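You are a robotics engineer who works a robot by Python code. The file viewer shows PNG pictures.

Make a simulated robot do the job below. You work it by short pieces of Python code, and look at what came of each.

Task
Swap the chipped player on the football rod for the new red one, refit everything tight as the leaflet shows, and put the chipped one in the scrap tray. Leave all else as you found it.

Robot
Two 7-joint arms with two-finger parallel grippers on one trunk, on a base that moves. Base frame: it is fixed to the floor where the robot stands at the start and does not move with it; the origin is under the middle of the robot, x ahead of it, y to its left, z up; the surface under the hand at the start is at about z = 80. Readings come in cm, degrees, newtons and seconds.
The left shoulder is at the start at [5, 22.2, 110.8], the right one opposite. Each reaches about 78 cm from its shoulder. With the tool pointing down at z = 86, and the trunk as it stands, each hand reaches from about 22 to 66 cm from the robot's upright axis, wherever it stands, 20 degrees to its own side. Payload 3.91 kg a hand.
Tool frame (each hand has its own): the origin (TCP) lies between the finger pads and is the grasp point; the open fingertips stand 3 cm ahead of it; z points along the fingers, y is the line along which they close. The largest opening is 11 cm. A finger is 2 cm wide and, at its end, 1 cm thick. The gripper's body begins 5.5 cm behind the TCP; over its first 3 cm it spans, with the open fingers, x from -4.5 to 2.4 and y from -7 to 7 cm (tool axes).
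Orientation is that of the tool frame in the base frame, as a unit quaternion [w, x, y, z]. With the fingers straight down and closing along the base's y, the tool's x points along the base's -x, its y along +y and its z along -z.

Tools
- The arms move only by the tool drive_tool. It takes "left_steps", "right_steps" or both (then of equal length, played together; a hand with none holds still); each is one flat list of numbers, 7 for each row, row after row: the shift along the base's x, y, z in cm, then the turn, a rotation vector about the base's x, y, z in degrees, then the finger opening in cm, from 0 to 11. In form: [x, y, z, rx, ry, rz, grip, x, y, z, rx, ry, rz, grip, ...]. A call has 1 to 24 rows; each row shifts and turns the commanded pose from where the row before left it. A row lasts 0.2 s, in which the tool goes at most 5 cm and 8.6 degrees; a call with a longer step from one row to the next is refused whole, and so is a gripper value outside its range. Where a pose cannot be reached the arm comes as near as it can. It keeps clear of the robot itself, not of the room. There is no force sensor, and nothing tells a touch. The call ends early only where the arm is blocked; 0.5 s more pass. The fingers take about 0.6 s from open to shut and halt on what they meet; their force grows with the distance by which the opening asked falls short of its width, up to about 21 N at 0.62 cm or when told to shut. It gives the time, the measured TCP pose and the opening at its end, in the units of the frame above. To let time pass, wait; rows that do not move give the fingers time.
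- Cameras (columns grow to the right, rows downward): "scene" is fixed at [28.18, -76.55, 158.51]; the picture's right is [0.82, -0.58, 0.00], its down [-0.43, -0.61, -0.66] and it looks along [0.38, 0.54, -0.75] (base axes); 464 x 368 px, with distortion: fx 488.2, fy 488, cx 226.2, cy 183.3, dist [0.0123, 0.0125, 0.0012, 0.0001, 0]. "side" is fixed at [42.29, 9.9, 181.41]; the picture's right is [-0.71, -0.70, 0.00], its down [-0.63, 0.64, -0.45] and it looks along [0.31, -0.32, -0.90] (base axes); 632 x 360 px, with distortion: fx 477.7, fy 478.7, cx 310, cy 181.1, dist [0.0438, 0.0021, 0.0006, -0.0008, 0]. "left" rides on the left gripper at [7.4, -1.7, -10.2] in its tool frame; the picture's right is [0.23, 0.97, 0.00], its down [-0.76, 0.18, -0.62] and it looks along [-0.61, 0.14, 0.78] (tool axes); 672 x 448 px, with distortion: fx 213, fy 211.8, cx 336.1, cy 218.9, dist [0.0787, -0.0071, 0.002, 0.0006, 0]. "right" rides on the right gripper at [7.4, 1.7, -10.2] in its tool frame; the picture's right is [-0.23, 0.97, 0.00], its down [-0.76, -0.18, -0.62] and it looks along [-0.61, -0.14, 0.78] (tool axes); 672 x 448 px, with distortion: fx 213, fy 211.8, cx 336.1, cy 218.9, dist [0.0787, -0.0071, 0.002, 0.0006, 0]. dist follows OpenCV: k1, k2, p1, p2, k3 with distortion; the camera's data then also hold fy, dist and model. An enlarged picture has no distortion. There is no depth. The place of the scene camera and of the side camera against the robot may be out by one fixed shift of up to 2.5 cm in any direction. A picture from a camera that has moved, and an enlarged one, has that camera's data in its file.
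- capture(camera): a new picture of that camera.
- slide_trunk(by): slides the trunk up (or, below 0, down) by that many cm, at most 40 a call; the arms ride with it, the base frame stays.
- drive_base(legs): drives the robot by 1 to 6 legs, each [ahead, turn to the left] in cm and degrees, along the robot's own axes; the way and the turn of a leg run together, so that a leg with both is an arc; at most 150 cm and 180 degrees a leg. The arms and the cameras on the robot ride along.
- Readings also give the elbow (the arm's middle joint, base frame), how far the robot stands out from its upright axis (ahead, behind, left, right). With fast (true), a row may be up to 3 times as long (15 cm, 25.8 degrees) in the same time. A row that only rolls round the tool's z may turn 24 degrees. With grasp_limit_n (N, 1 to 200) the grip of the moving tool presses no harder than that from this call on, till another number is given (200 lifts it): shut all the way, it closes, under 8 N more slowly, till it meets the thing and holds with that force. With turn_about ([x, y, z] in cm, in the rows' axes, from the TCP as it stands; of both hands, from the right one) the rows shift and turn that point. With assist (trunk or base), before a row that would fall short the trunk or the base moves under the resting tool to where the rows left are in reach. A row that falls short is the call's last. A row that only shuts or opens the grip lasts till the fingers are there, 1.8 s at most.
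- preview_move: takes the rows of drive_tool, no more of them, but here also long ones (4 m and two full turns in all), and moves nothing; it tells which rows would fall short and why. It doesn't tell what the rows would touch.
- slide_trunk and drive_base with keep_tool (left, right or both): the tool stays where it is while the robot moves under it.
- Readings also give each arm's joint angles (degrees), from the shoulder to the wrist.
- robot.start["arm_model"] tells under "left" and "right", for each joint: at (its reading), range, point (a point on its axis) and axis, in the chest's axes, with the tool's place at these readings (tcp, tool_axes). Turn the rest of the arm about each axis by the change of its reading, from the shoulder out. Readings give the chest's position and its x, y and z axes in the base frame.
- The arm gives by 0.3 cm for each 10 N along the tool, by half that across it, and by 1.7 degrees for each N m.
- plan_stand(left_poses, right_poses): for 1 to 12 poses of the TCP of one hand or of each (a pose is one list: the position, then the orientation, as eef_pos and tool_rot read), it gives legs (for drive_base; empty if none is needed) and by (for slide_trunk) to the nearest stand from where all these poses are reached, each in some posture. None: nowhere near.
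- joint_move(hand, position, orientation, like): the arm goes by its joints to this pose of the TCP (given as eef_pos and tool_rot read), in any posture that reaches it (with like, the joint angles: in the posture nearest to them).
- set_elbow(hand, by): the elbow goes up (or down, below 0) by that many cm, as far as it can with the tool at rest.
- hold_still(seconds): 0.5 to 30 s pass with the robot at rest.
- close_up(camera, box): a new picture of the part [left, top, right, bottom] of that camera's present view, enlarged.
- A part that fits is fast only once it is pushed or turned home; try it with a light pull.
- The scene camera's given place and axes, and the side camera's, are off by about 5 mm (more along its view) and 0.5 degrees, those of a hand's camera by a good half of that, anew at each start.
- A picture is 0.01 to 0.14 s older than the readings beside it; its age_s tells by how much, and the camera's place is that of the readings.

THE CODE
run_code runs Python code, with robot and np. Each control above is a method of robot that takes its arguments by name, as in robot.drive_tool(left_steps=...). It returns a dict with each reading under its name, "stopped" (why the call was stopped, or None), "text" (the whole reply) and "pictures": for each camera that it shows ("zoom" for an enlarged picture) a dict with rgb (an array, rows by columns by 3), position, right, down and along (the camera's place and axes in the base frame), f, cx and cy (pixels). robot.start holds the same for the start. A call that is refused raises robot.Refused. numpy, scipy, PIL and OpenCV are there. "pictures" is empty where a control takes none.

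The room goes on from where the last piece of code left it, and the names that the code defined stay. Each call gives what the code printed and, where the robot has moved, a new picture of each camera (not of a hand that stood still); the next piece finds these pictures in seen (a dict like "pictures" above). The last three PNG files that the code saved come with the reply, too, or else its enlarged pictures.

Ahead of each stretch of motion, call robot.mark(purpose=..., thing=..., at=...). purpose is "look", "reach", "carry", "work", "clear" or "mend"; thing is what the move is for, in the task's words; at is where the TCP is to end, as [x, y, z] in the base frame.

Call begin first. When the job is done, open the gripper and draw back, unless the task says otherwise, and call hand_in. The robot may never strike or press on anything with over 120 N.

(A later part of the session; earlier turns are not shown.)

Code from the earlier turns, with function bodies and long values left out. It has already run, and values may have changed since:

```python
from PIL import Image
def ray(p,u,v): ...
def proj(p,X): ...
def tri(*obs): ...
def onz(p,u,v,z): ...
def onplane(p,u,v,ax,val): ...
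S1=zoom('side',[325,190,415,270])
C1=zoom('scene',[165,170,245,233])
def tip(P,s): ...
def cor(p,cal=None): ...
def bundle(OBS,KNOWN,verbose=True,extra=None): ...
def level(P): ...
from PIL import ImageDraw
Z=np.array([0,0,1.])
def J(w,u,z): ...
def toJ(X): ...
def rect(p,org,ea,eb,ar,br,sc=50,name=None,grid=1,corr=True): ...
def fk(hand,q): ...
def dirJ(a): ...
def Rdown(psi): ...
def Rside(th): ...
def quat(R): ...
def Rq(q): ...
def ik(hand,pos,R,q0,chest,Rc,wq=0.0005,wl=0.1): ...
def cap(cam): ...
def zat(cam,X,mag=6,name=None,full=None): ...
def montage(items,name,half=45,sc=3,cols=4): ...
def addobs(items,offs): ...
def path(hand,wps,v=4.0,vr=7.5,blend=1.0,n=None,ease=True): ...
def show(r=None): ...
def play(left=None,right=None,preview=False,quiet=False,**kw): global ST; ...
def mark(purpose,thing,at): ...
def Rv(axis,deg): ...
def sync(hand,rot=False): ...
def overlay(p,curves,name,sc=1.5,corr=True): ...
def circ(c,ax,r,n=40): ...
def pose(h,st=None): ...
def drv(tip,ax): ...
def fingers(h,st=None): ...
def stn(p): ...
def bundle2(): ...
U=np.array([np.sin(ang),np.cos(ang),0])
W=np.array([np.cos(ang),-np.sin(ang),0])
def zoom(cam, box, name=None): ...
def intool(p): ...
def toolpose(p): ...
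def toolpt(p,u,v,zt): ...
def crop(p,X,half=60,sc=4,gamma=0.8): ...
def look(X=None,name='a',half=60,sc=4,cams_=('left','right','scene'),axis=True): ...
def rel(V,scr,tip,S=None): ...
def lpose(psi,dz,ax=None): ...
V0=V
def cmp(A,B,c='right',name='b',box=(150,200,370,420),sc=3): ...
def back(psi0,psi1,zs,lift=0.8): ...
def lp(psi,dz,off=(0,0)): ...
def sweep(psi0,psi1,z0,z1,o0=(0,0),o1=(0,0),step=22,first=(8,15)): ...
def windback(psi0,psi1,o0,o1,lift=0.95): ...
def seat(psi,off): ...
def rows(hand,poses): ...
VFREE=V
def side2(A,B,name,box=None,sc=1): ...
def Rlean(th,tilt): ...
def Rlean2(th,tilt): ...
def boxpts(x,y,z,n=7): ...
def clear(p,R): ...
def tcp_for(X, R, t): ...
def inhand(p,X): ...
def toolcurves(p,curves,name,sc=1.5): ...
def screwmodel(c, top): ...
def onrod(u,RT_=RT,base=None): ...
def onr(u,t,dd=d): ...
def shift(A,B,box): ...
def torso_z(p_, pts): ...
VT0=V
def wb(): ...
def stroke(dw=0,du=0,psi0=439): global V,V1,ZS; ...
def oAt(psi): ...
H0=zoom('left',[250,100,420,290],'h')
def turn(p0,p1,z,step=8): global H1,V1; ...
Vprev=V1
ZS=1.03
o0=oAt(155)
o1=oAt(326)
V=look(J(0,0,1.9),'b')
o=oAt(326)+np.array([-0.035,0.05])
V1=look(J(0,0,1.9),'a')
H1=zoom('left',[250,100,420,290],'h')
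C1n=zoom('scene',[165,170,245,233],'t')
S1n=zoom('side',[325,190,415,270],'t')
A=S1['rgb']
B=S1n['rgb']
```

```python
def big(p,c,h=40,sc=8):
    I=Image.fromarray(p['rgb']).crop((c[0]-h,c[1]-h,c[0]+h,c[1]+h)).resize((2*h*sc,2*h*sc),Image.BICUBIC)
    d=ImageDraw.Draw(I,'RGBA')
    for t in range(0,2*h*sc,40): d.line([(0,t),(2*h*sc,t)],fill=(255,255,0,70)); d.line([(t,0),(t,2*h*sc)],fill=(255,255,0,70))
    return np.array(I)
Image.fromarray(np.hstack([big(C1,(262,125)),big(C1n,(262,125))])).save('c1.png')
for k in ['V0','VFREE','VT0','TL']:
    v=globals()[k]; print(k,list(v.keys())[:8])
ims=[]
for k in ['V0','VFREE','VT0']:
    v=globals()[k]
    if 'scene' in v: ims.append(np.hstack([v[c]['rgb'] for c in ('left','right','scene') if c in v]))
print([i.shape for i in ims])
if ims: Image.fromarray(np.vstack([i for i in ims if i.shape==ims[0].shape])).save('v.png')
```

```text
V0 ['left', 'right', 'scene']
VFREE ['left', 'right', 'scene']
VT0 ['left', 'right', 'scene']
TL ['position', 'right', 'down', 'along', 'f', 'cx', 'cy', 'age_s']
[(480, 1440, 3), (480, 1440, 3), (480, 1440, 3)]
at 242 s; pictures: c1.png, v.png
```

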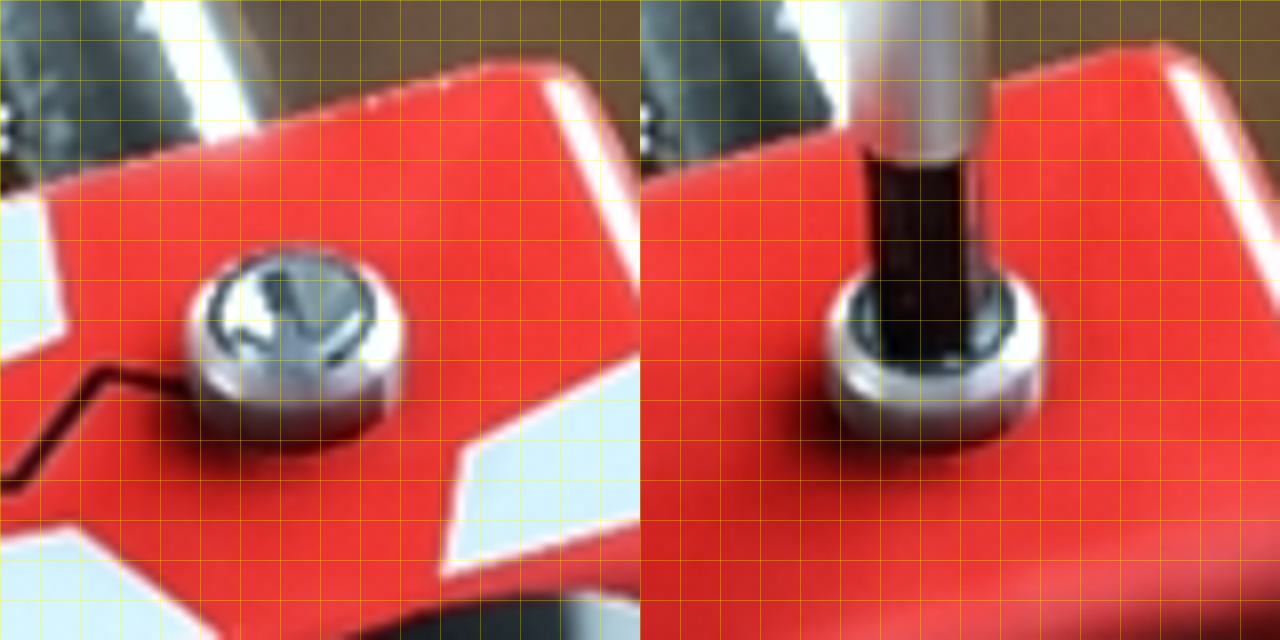

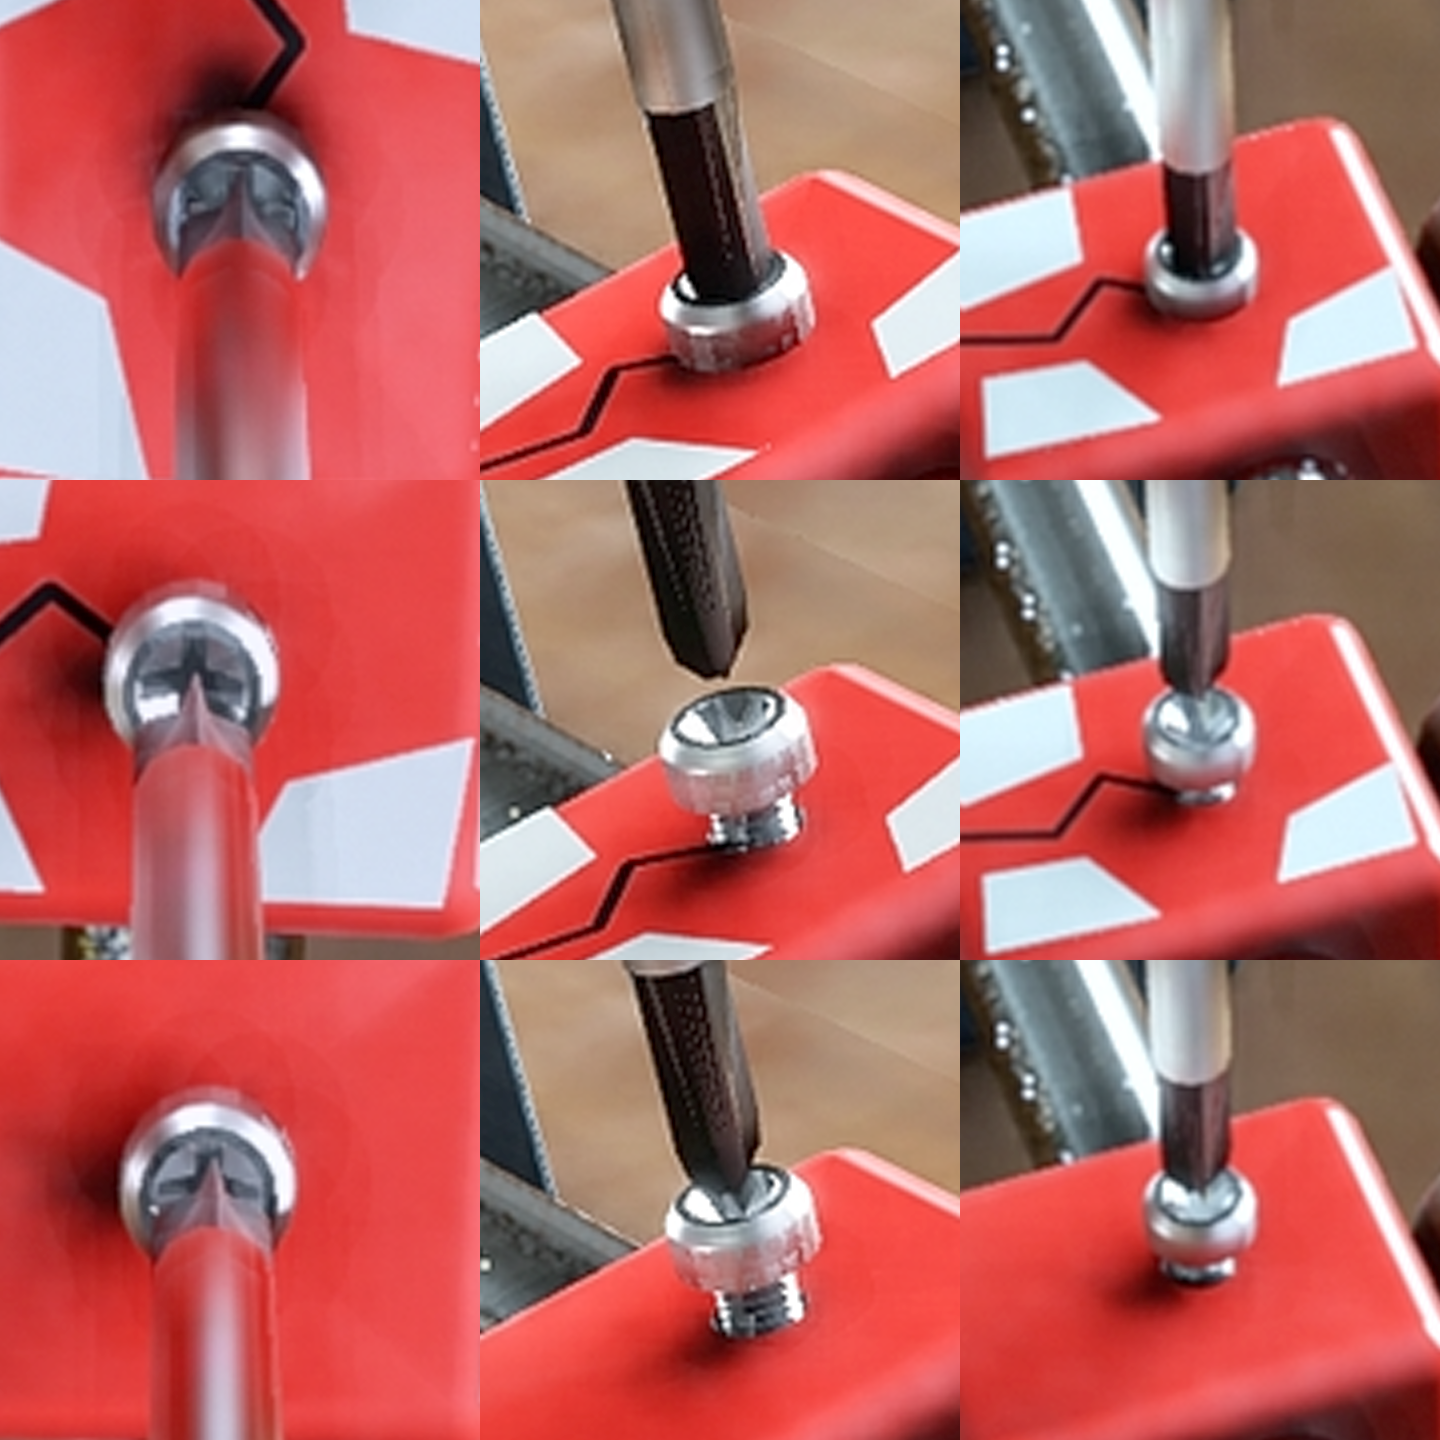

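```python
ims=[]
for v in (V,V1,Vprev,V0):
    q=v['left']
    I=Image.fromarray(q['rgb']); 
    ims.append(np.array(I))
Image.fromarray(np.vstack([np.hstack(ims[:2]),np.hstack(ims[2:])])).resize((1440,1440),Image.BICUBIC).save('v.png')
```

```text
at 242 s; pictures: v.png
```

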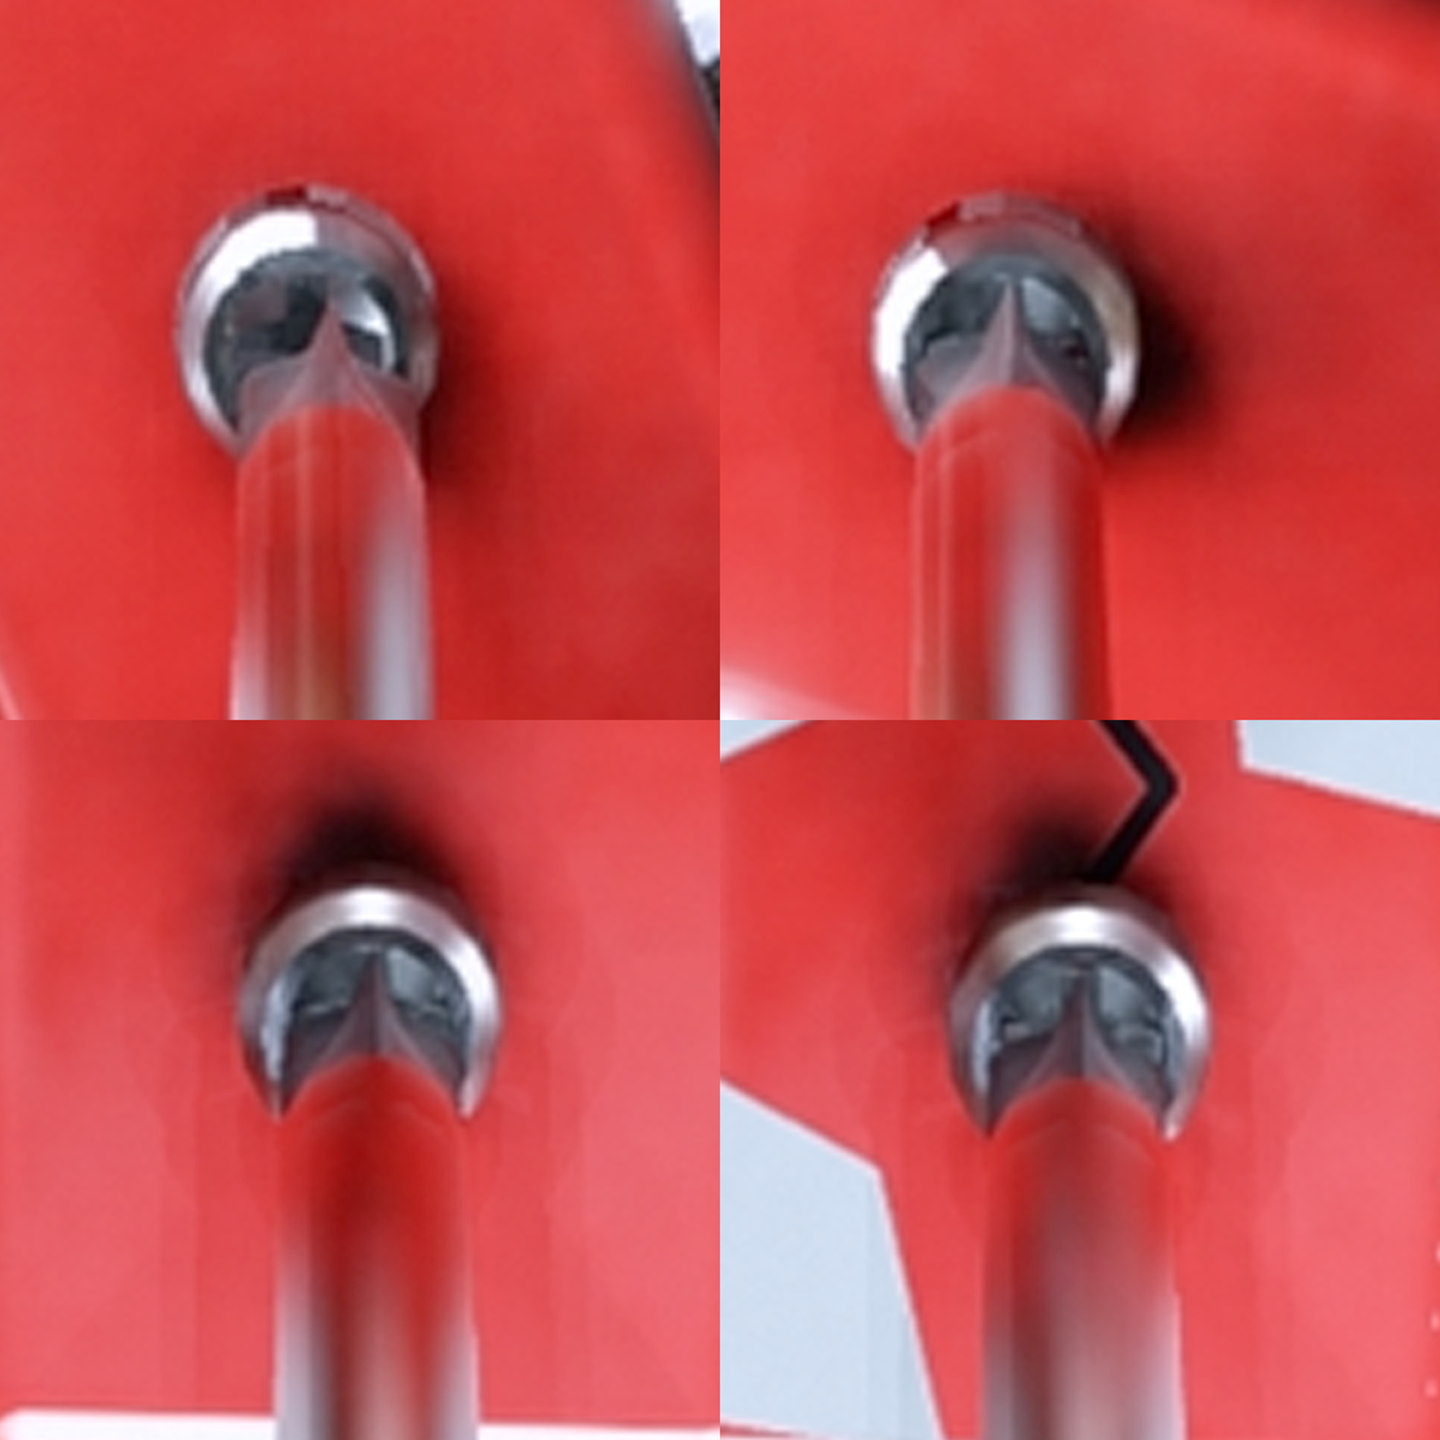

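```python
cs=cor(V1['scene']); ea=cs['right']; eb=-Z
ims=[np.array(rect(p,J(0,0,1.3),ea,eb,(-0.6,0.6),(-0.9,0.9),300,None,0.1)) for p in (C1,V0['scene'],Vprev['scene'],V['scene'],V1['scene'])]
Image.fromarray(np.hstack(ims)).save('v.png')
Lf=zoom('right',[440,70,672,200],'lf')
```

```text
at 242 s; pictures: v.png, lf.png
```

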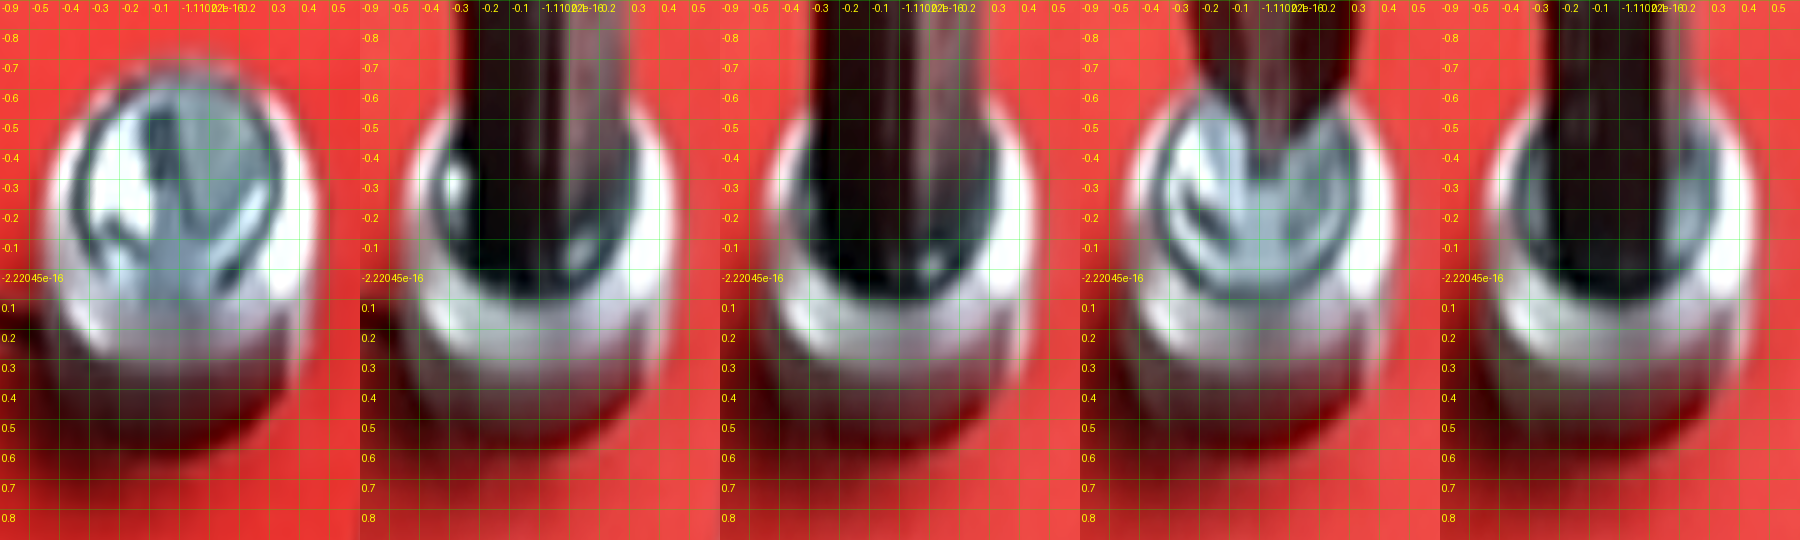

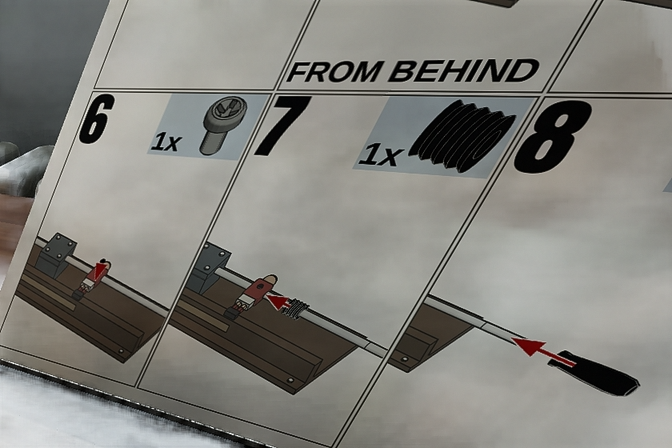

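```python
def hd(p): return np.array(rect(p,J(0,0,1.3),ea,eb,(-0.6,0.6),(-0.9,0.9),300,None,0)).astype(float)
ref=hd(V0['scene'])[...,1]
m=np.zeros(ref.shape,bool); m[270:420,30:330]=True; m[170:300,30:75]=True; m[170:300,285:330]=True
from scipy.optimize import minimize
from scipy import ndimage as ndi
def reg(p):
    im=hd(p)[...,1]
    def f(s):
        b=ndi.shift(im,(-s[0],-s[1]),order=1)[m]; a=ref[m]
        return 1-np.corrcoef(a,b)[0,1]
    r=minimize(f,[1,0.5],method='Nelder-Mead',options=dict(xatol=0.05,fatol=1e-6,initial_simplex=[[0,0],[3,0],[0,3]])); return (r.x/300).round(4),round(r.fun,4)
for n,p in (('169',Vprev['scene']),('hover',V['scene']),('278',V1['scene']),('now',C1n),('start',C1)): print(n,reg(p))
# in-hand twist
def holepos(p):
    g=p['rgb'].astype(float); return g
Image.fromarray(np.hstack([np.array(Image.fromarray(p['rgb']).crop((300,225,400,300)).resize((700,525),Image.BICUBIC)) for p in (H0,H1)])).save('h.png')
```

```text
169 (array([0.005, 0.002]), np.float64(0.0109))
hover (array([ 0.013, -0.001]), np.float64(0.0718))
278 (array([0.006, 0.002]), np.float64(0.0119))
now (array([0.011, 0.002]), np.float64(0.0211))
start (array([-0.008,  0.002]), np.float64(0.1128))
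at 242 s; pictures: h.png
```

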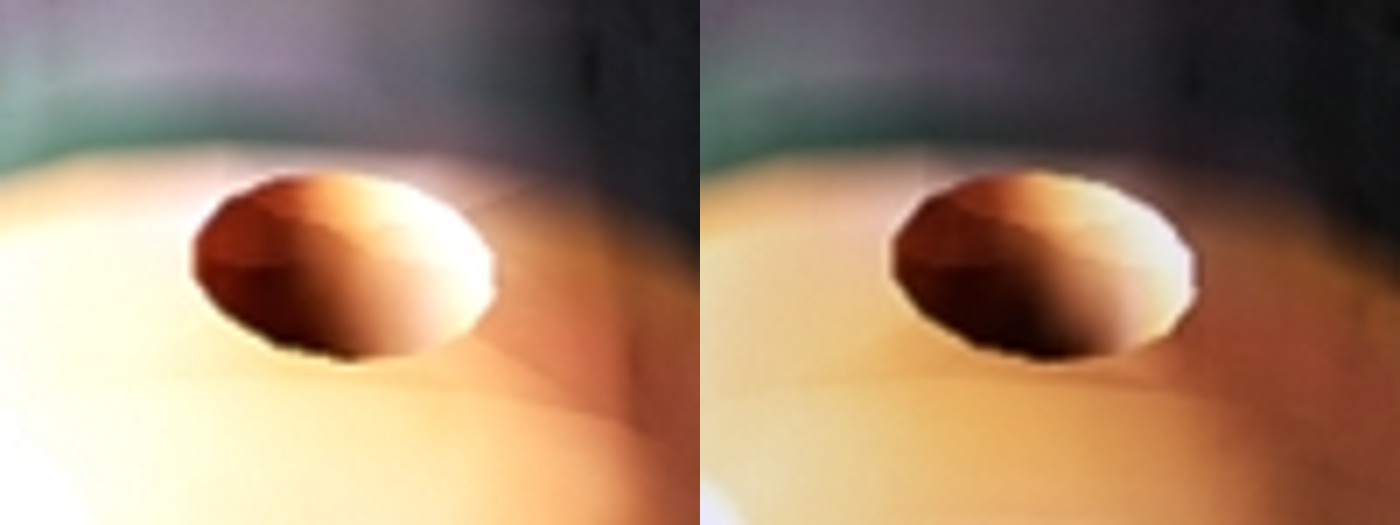

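```python
fn=stroke.__code__.co_filename; print(fn)
import linecache,re
ks=[k for k in linecache.cache if k[:4]==fn[:4] and not k.endswith('.py')]
print(len(ks),ks[:3],ks[-3:])
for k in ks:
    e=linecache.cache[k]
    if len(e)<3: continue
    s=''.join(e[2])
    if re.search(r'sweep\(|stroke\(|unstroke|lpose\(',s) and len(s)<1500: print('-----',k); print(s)
def regz(p,lo,hi):
    im=hd(p)[...,1]; best=[]
    for s in np.arange(lo,hi,1.0):
        b=ndi.shift(im,(-s,0),order=1)[m2]; best.append((np.corrcoef(ref[m2],b)[0,1],s/300))
    return max(best)
m2=np.zeros(ref.shape,bool); m2[310:400,60:300]=True; m2[190:300,30:75]=True; m2[190:300,285:330]=True
print('free',regz(VFREE['scene'],-180,0),'t0',regz(VT0['scene'],-180,0))
```

```text
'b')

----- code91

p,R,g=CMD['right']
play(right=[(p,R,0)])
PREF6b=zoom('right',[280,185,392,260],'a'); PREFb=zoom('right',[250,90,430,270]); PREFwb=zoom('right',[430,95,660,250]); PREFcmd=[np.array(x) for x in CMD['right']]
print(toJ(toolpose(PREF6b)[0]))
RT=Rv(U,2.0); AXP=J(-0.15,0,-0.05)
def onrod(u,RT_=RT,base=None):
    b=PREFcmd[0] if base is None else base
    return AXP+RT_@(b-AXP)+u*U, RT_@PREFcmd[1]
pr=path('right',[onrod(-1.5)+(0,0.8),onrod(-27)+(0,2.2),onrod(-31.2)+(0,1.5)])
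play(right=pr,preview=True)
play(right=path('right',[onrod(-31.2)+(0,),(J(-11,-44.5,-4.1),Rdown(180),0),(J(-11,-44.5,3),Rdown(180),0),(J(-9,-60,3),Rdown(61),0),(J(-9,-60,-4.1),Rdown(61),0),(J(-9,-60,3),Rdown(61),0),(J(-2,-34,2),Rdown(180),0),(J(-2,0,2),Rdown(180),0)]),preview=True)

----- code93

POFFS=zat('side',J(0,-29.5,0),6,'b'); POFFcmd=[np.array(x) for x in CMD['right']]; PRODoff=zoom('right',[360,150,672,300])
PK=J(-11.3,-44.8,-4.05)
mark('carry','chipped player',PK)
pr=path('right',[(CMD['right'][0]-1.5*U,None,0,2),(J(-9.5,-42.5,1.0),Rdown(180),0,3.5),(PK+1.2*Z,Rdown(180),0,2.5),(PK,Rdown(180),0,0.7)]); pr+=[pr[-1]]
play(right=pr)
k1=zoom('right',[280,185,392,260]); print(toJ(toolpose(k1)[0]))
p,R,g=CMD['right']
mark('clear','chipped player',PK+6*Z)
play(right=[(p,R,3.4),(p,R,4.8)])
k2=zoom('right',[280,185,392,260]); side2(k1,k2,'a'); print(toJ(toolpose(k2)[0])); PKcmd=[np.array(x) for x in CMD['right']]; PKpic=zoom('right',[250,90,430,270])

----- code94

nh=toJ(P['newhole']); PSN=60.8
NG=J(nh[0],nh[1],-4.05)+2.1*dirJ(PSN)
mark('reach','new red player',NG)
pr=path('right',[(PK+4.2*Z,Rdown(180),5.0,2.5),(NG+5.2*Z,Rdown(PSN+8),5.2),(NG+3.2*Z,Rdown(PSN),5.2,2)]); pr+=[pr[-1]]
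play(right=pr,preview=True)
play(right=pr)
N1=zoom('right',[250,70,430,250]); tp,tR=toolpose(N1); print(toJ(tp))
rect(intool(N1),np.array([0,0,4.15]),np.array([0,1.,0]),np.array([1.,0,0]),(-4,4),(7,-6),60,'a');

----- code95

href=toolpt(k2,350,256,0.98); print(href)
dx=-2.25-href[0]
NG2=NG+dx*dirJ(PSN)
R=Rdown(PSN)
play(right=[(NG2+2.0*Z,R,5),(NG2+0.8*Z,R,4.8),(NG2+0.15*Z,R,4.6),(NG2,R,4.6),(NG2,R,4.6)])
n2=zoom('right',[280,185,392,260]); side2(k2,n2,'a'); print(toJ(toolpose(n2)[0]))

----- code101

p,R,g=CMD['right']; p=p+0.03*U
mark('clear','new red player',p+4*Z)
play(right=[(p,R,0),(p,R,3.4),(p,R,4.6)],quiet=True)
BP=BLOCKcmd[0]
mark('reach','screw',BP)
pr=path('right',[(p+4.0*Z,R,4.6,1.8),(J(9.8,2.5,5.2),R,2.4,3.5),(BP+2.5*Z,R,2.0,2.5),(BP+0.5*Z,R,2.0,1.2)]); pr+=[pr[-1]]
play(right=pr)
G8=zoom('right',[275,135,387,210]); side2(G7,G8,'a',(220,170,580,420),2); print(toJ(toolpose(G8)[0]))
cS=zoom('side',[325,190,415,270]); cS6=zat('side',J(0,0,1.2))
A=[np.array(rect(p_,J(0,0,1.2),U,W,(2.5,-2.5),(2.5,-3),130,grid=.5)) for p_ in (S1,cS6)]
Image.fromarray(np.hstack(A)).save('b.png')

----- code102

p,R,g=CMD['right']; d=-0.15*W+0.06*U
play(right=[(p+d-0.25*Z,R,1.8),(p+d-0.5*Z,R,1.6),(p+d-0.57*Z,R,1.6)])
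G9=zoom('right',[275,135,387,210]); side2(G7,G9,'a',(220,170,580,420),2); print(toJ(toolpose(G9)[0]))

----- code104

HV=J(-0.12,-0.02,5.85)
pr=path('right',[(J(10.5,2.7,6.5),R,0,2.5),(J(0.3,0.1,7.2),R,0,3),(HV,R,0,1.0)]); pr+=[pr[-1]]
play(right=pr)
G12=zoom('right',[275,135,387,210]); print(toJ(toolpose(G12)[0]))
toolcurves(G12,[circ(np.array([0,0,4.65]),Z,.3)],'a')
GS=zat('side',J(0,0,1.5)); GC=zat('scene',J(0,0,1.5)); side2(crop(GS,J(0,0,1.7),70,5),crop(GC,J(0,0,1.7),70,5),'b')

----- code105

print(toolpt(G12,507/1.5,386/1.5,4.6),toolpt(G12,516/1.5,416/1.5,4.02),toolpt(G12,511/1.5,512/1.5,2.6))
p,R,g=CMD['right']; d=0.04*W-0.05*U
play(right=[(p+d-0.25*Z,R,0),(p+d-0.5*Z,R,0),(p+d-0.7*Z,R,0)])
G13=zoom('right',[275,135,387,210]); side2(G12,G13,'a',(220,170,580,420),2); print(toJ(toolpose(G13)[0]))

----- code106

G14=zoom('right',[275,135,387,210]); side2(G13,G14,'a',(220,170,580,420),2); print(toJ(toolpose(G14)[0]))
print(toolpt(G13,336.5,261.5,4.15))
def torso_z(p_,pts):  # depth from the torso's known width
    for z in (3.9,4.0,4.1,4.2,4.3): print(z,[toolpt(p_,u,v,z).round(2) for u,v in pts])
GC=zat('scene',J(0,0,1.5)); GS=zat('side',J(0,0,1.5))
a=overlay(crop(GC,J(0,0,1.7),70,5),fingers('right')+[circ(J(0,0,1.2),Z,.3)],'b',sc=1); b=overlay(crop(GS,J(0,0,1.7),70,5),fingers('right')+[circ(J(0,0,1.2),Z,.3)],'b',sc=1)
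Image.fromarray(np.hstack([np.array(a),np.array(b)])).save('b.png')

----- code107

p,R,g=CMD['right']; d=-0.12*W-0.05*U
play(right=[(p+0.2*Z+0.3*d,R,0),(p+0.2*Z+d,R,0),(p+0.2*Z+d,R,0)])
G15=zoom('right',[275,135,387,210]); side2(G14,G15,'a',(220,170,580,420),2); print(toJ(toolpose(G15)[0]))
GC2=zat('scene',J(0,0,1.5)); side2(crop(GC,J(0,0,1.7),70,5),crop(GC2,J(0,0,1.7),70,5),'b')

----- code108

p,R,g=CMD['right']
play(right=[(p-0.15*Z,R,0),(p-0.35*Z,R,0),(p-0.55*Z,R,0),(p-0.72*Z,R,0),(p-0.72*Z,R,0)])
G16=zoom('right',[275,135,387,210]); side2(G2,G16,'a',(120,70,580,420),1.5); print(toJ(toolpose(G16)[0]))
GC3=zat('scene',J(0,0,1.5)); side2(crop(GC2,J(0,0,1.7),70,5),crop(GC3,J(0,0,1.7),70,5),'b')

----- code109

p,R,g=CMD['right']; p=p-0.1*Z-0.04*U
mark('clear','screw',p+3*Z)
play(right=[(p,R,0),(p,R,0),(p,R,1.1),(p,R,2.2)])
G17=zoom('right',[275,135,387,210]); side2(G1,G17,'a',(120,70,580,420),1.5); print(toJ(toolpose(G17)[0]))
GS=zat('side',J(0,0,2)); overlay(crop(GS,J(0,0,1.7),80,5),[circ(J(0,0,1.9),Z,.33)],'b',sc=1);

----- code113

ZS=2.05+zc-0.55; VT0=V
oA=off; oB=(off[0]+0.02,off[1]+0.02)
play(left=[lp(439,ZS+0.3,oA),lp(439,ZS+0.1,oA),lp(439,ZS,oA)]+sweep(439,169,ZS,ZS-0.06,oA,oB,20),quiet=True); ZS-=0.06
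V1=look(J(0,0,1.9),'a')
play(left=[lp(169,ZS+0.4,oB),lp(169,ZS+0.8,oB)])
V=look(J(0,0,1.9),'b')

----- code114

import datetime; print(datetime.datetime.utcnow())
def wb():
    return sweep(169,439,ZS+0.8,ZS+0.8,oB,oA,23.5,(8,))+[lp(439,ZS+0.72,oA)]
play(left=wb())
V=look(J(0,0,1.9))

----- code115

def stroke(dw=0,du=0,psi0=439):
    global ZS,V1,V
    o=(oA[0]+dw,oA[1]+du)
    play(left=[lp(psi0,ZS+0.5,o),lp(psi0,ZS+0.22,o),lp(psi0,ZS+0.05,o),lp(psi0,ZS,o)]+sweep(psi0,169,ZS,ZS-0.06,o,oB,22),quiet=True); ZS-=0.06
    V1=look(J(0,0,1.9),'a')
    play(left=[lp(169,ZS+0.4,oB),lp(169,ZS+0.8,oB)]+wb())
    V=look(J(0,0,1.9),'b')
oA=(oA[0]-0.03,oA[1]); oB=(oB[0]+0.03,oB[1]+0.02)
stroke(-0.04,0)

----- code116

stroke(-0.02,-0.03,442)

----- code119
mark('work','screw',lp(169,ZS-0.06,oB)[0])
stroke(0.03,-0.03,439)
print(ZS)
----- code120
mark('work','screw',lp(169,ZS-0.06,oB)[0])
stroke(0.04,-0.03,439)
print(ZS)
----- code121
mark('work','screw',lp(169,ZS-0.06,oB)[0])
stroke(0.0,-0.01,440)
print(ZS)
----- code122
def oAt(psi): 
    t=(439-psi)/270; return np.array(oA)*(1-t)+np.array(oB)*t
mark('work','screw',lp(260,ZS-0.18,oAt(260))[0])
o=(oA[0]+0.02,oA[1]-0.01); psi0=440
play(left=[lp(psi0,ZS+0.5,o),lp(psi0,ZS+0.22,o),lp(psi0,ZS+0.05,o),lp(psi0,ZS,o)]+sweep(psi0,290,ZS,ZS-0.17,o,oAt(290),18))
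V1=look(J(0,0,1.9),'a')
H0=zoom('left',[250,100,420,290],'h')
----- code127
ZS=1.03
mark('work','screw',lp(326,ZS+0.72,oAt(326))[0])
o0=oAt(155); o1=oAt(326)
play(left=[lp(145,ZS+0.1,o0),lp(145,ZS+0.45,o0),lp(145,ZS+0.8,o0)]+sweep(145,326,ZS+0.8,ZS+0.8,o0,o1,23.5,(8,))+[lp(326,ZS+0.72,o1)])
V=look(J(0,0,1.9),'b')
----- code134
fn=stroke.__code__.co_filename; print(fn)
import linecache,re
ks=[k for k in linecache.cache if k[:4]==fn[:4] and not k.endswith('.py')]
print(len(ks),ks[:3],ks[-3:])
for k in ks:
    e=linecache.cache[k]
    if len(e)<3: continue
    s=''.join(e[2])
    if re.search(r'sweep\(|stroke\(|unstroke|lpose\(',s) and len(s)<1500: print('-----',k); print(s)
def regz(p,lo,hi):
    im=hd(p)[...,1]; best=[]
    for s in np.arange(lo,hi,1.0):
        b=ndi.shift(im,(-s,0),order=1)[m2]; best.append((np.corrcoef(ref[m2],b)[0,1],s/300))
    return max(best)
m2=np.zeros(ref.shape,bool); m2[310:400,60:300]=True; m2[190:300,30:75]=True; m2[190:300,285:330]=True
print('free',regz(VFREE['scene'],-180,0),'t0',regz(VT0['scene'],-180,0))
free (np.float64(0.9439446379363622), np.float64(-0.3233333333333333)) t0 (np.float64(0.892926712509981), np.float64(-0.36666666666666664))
at 242 s; pictures: none, as the robot has not moved
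```

```python
Vprev=V1; Hprev=H1
mark('work','screw',lp(222,ZS-0.2,o)[0])
play(left=[lp(p,ZS-0.2,o+(np.array(oAt(222))-o)*(278-p)/56) for p in np.arange(270,221,-8)])
V1=look(J(0,0,1.9),'a'); H1=zoom('left',[250,100,420,290],'h'); print(reg(V1['scene']))
```

```text
left J [-0.056  0.027 18.45 ] err [-0.037  0.138  0.42 ] rot err [-0.046 -0.155  0.827] grip 3.34 q [111.4, 31.0, -94.5, 87.7, -71.8, 97.3, -81.0]
right J [ -9.12  -14.974   9.02 ] err [-0.12   0.026  0.02 ] rot err [-0.113  0.018  0.263] grip 6.98 q [6.9, 35.0, -33.6, 133.7, 45.9, -24.4, 171.2]
t 244.3 stopped None chest z 111.02
(array([0.008, 0.002]), np.float64(0.0167))
at 244 s; pictures: scene, right, left, side, a.png, h.png
```

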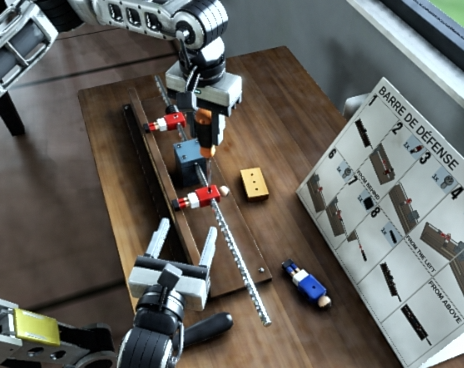

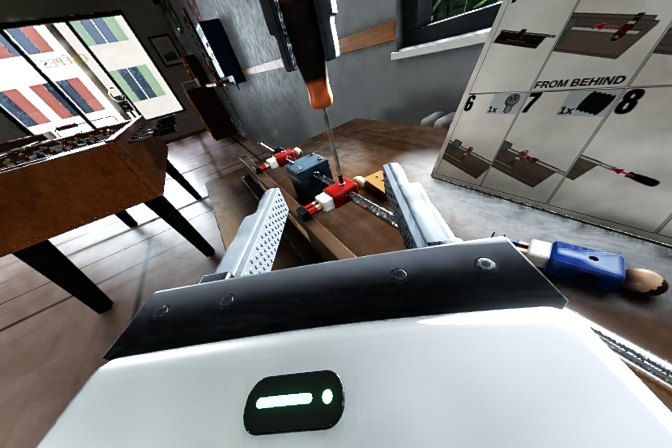

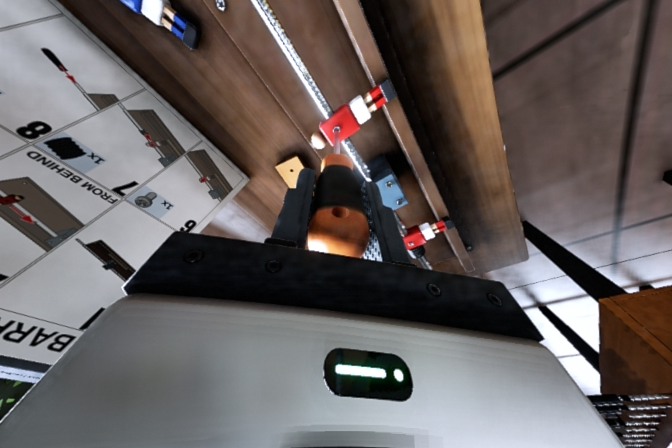

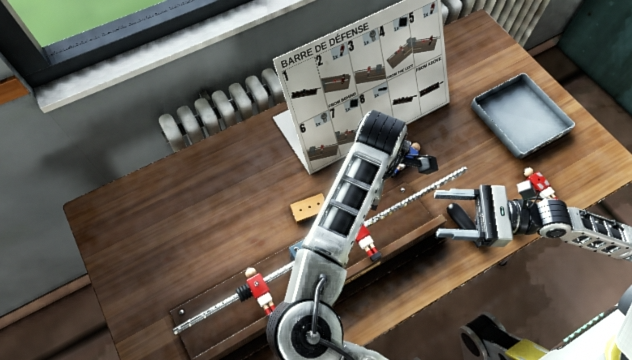

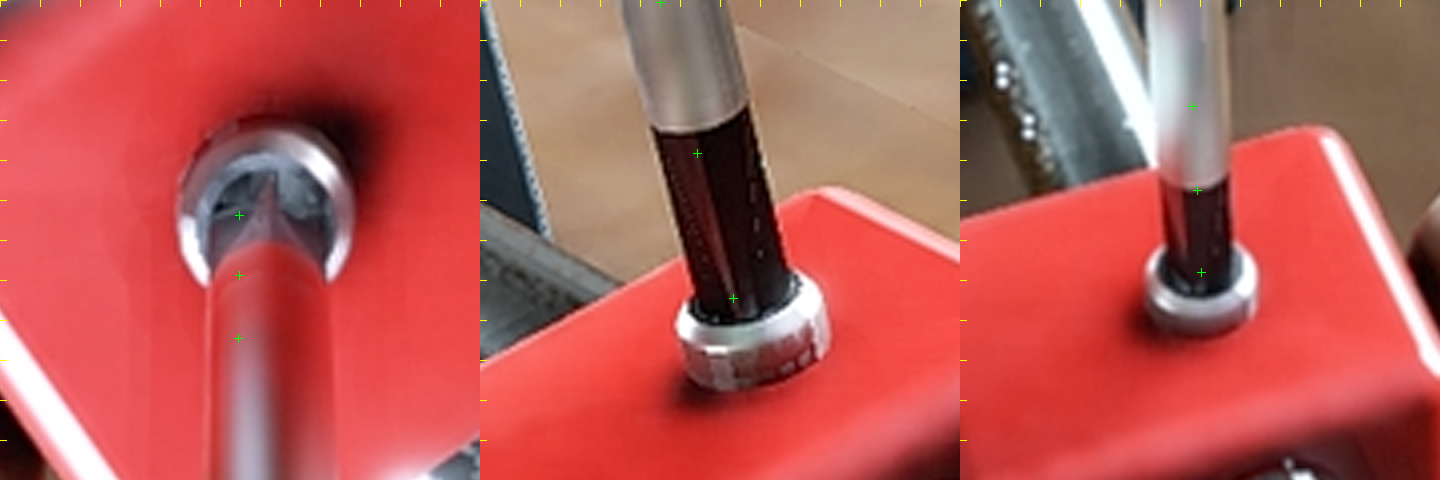

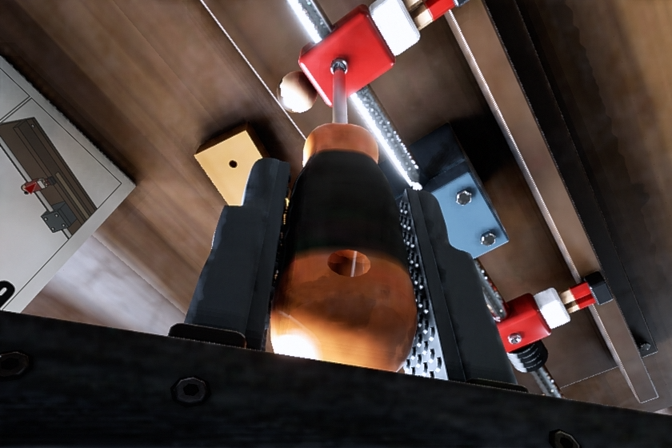

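```python
Image.fromarray(np.hstack([np.array(Image.fromarray(p['rgb']).crop((300,225,400,300)).resize((600,450),Image.BICUBIC)) for p in (H0,Hprev,H1)])).save('h.png')
HW=zoom('left',[200,0,480,200])
ims=[np.array(rect(p,J(0,0,0),U,W,(10,-10),(3,-3),80,None,1)) for p in (H0,Hprev,H1,HW)]
Image.fromarray(np.vstack(ims)).save('v.png')
```

```text
at 244 s; pictures: h.png, v.png
```

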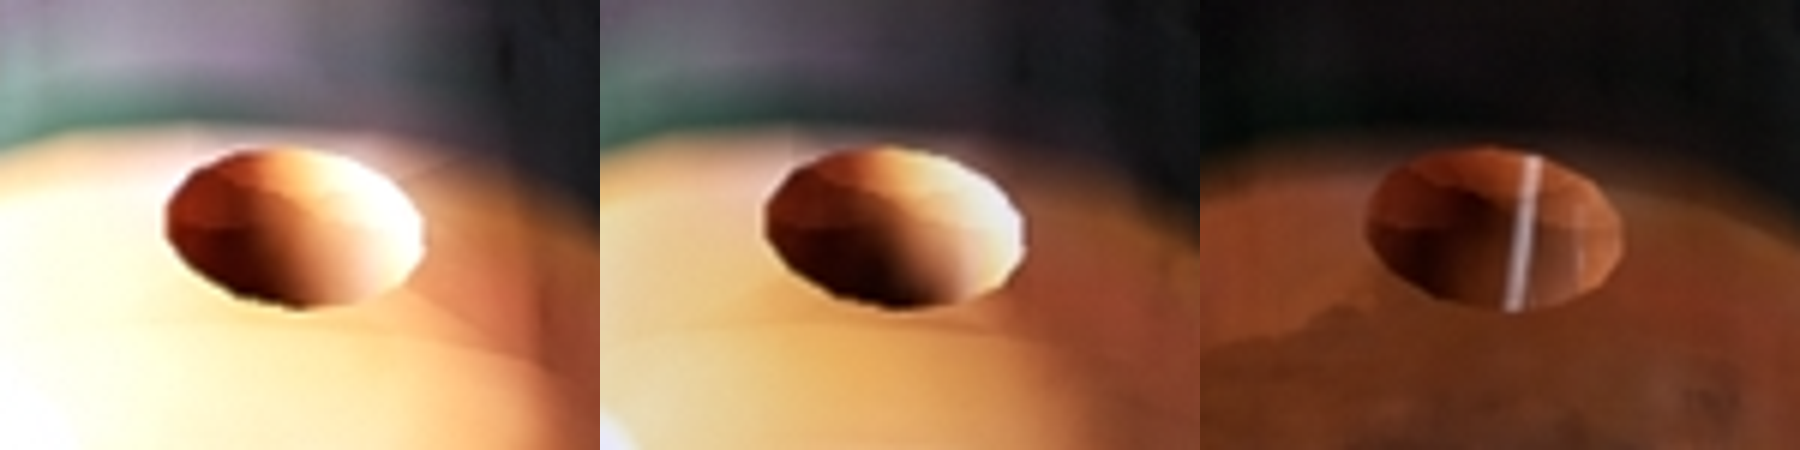

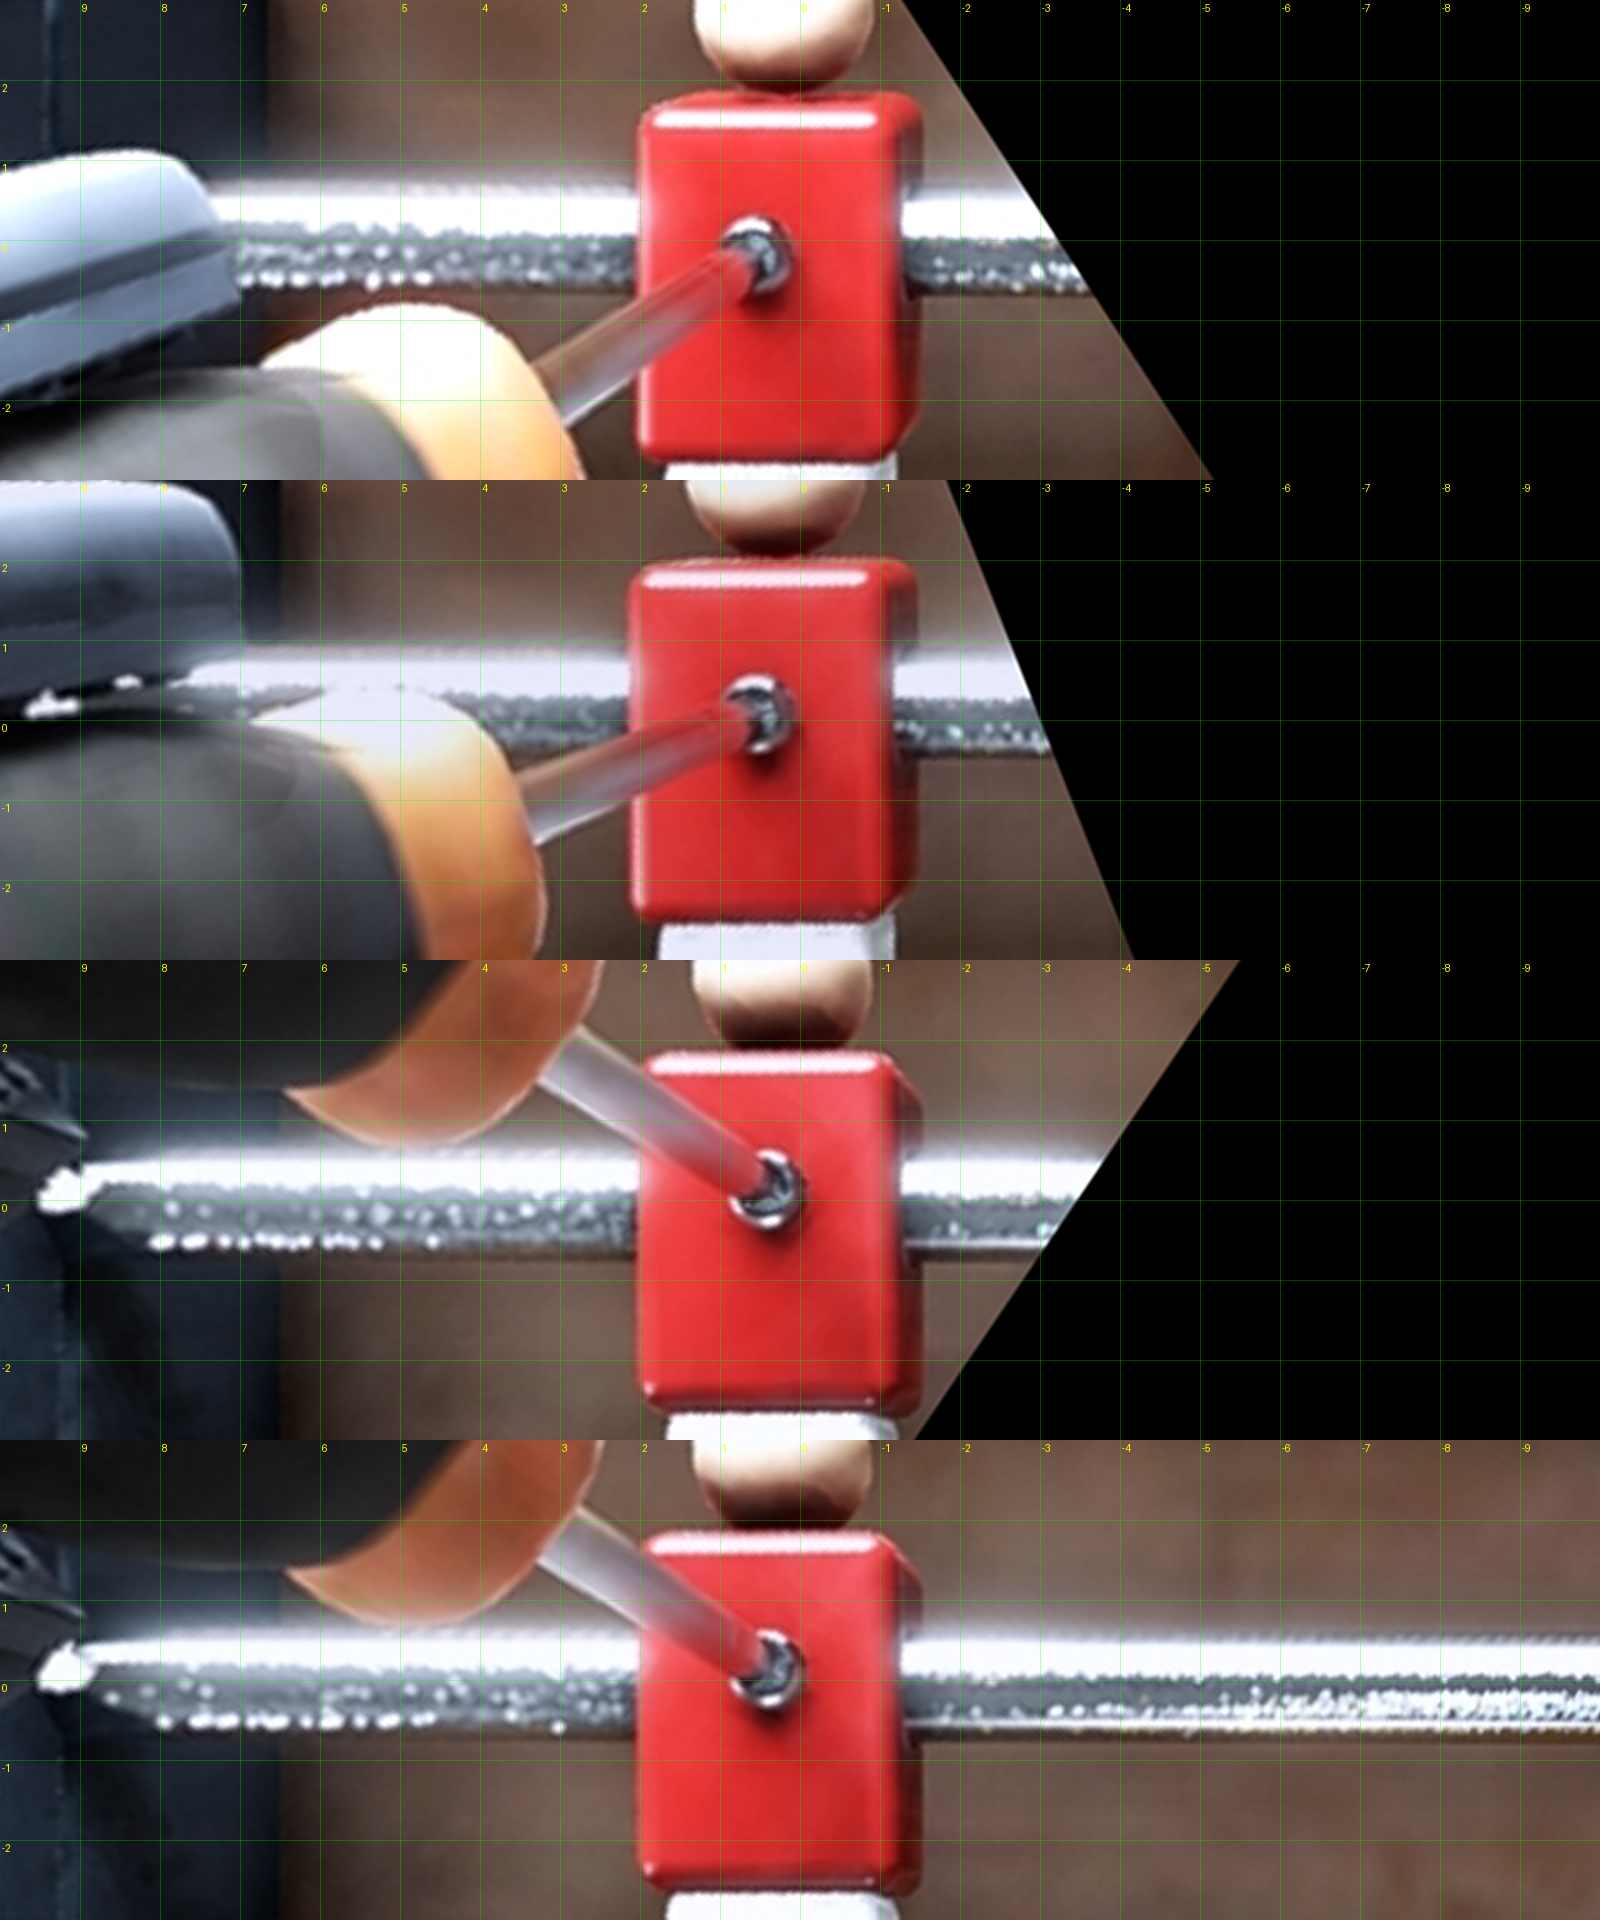

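```python
Vprev=V1; Hprev=H1
mark('work','screw',lp(208,ZS-0.2,oAt(208))[0])
play(left=[lp(p,ZS-0.2,oAt(p)) for p in (217,212,208)])
V1=look(J(0,0,1.9),'a'); H1=zoom('left',[250,100,420,290]); print(reg(V1['scene']))
Image.fromarray(np.hstack([np.array(Image.fromarray(p['rgb']).crop((300,225,400,300)).resize((600,450),Image.BICUBIC)) for p in (Hprev,H1)])).save('h.png')
```

```text
left J [-0.173 -0.077 18.42 ] err [-0.153  0.012  0.39 ] rot err [-0.384 -0.275  1.196] grip 3.34 q [110.4, 31.4, -92.9, 88.2, -72.8, 98.0, -94.1]
right J [ -9.111 -14.971   9.03 ] err [-0.111  0.029  0.03 ] rot err [-0.113  0.018  0.263] grip 6.98 q [6.9, 35.0, -33.6, 133.7, 45.9, -24.4, 171.2]
t 245.2 stopped None chest z 111.02
(array([0.01, 0.  ]), np.float64(0.018))
at 245 s; pictures: scene, right, left, side, a.png, h.png
```

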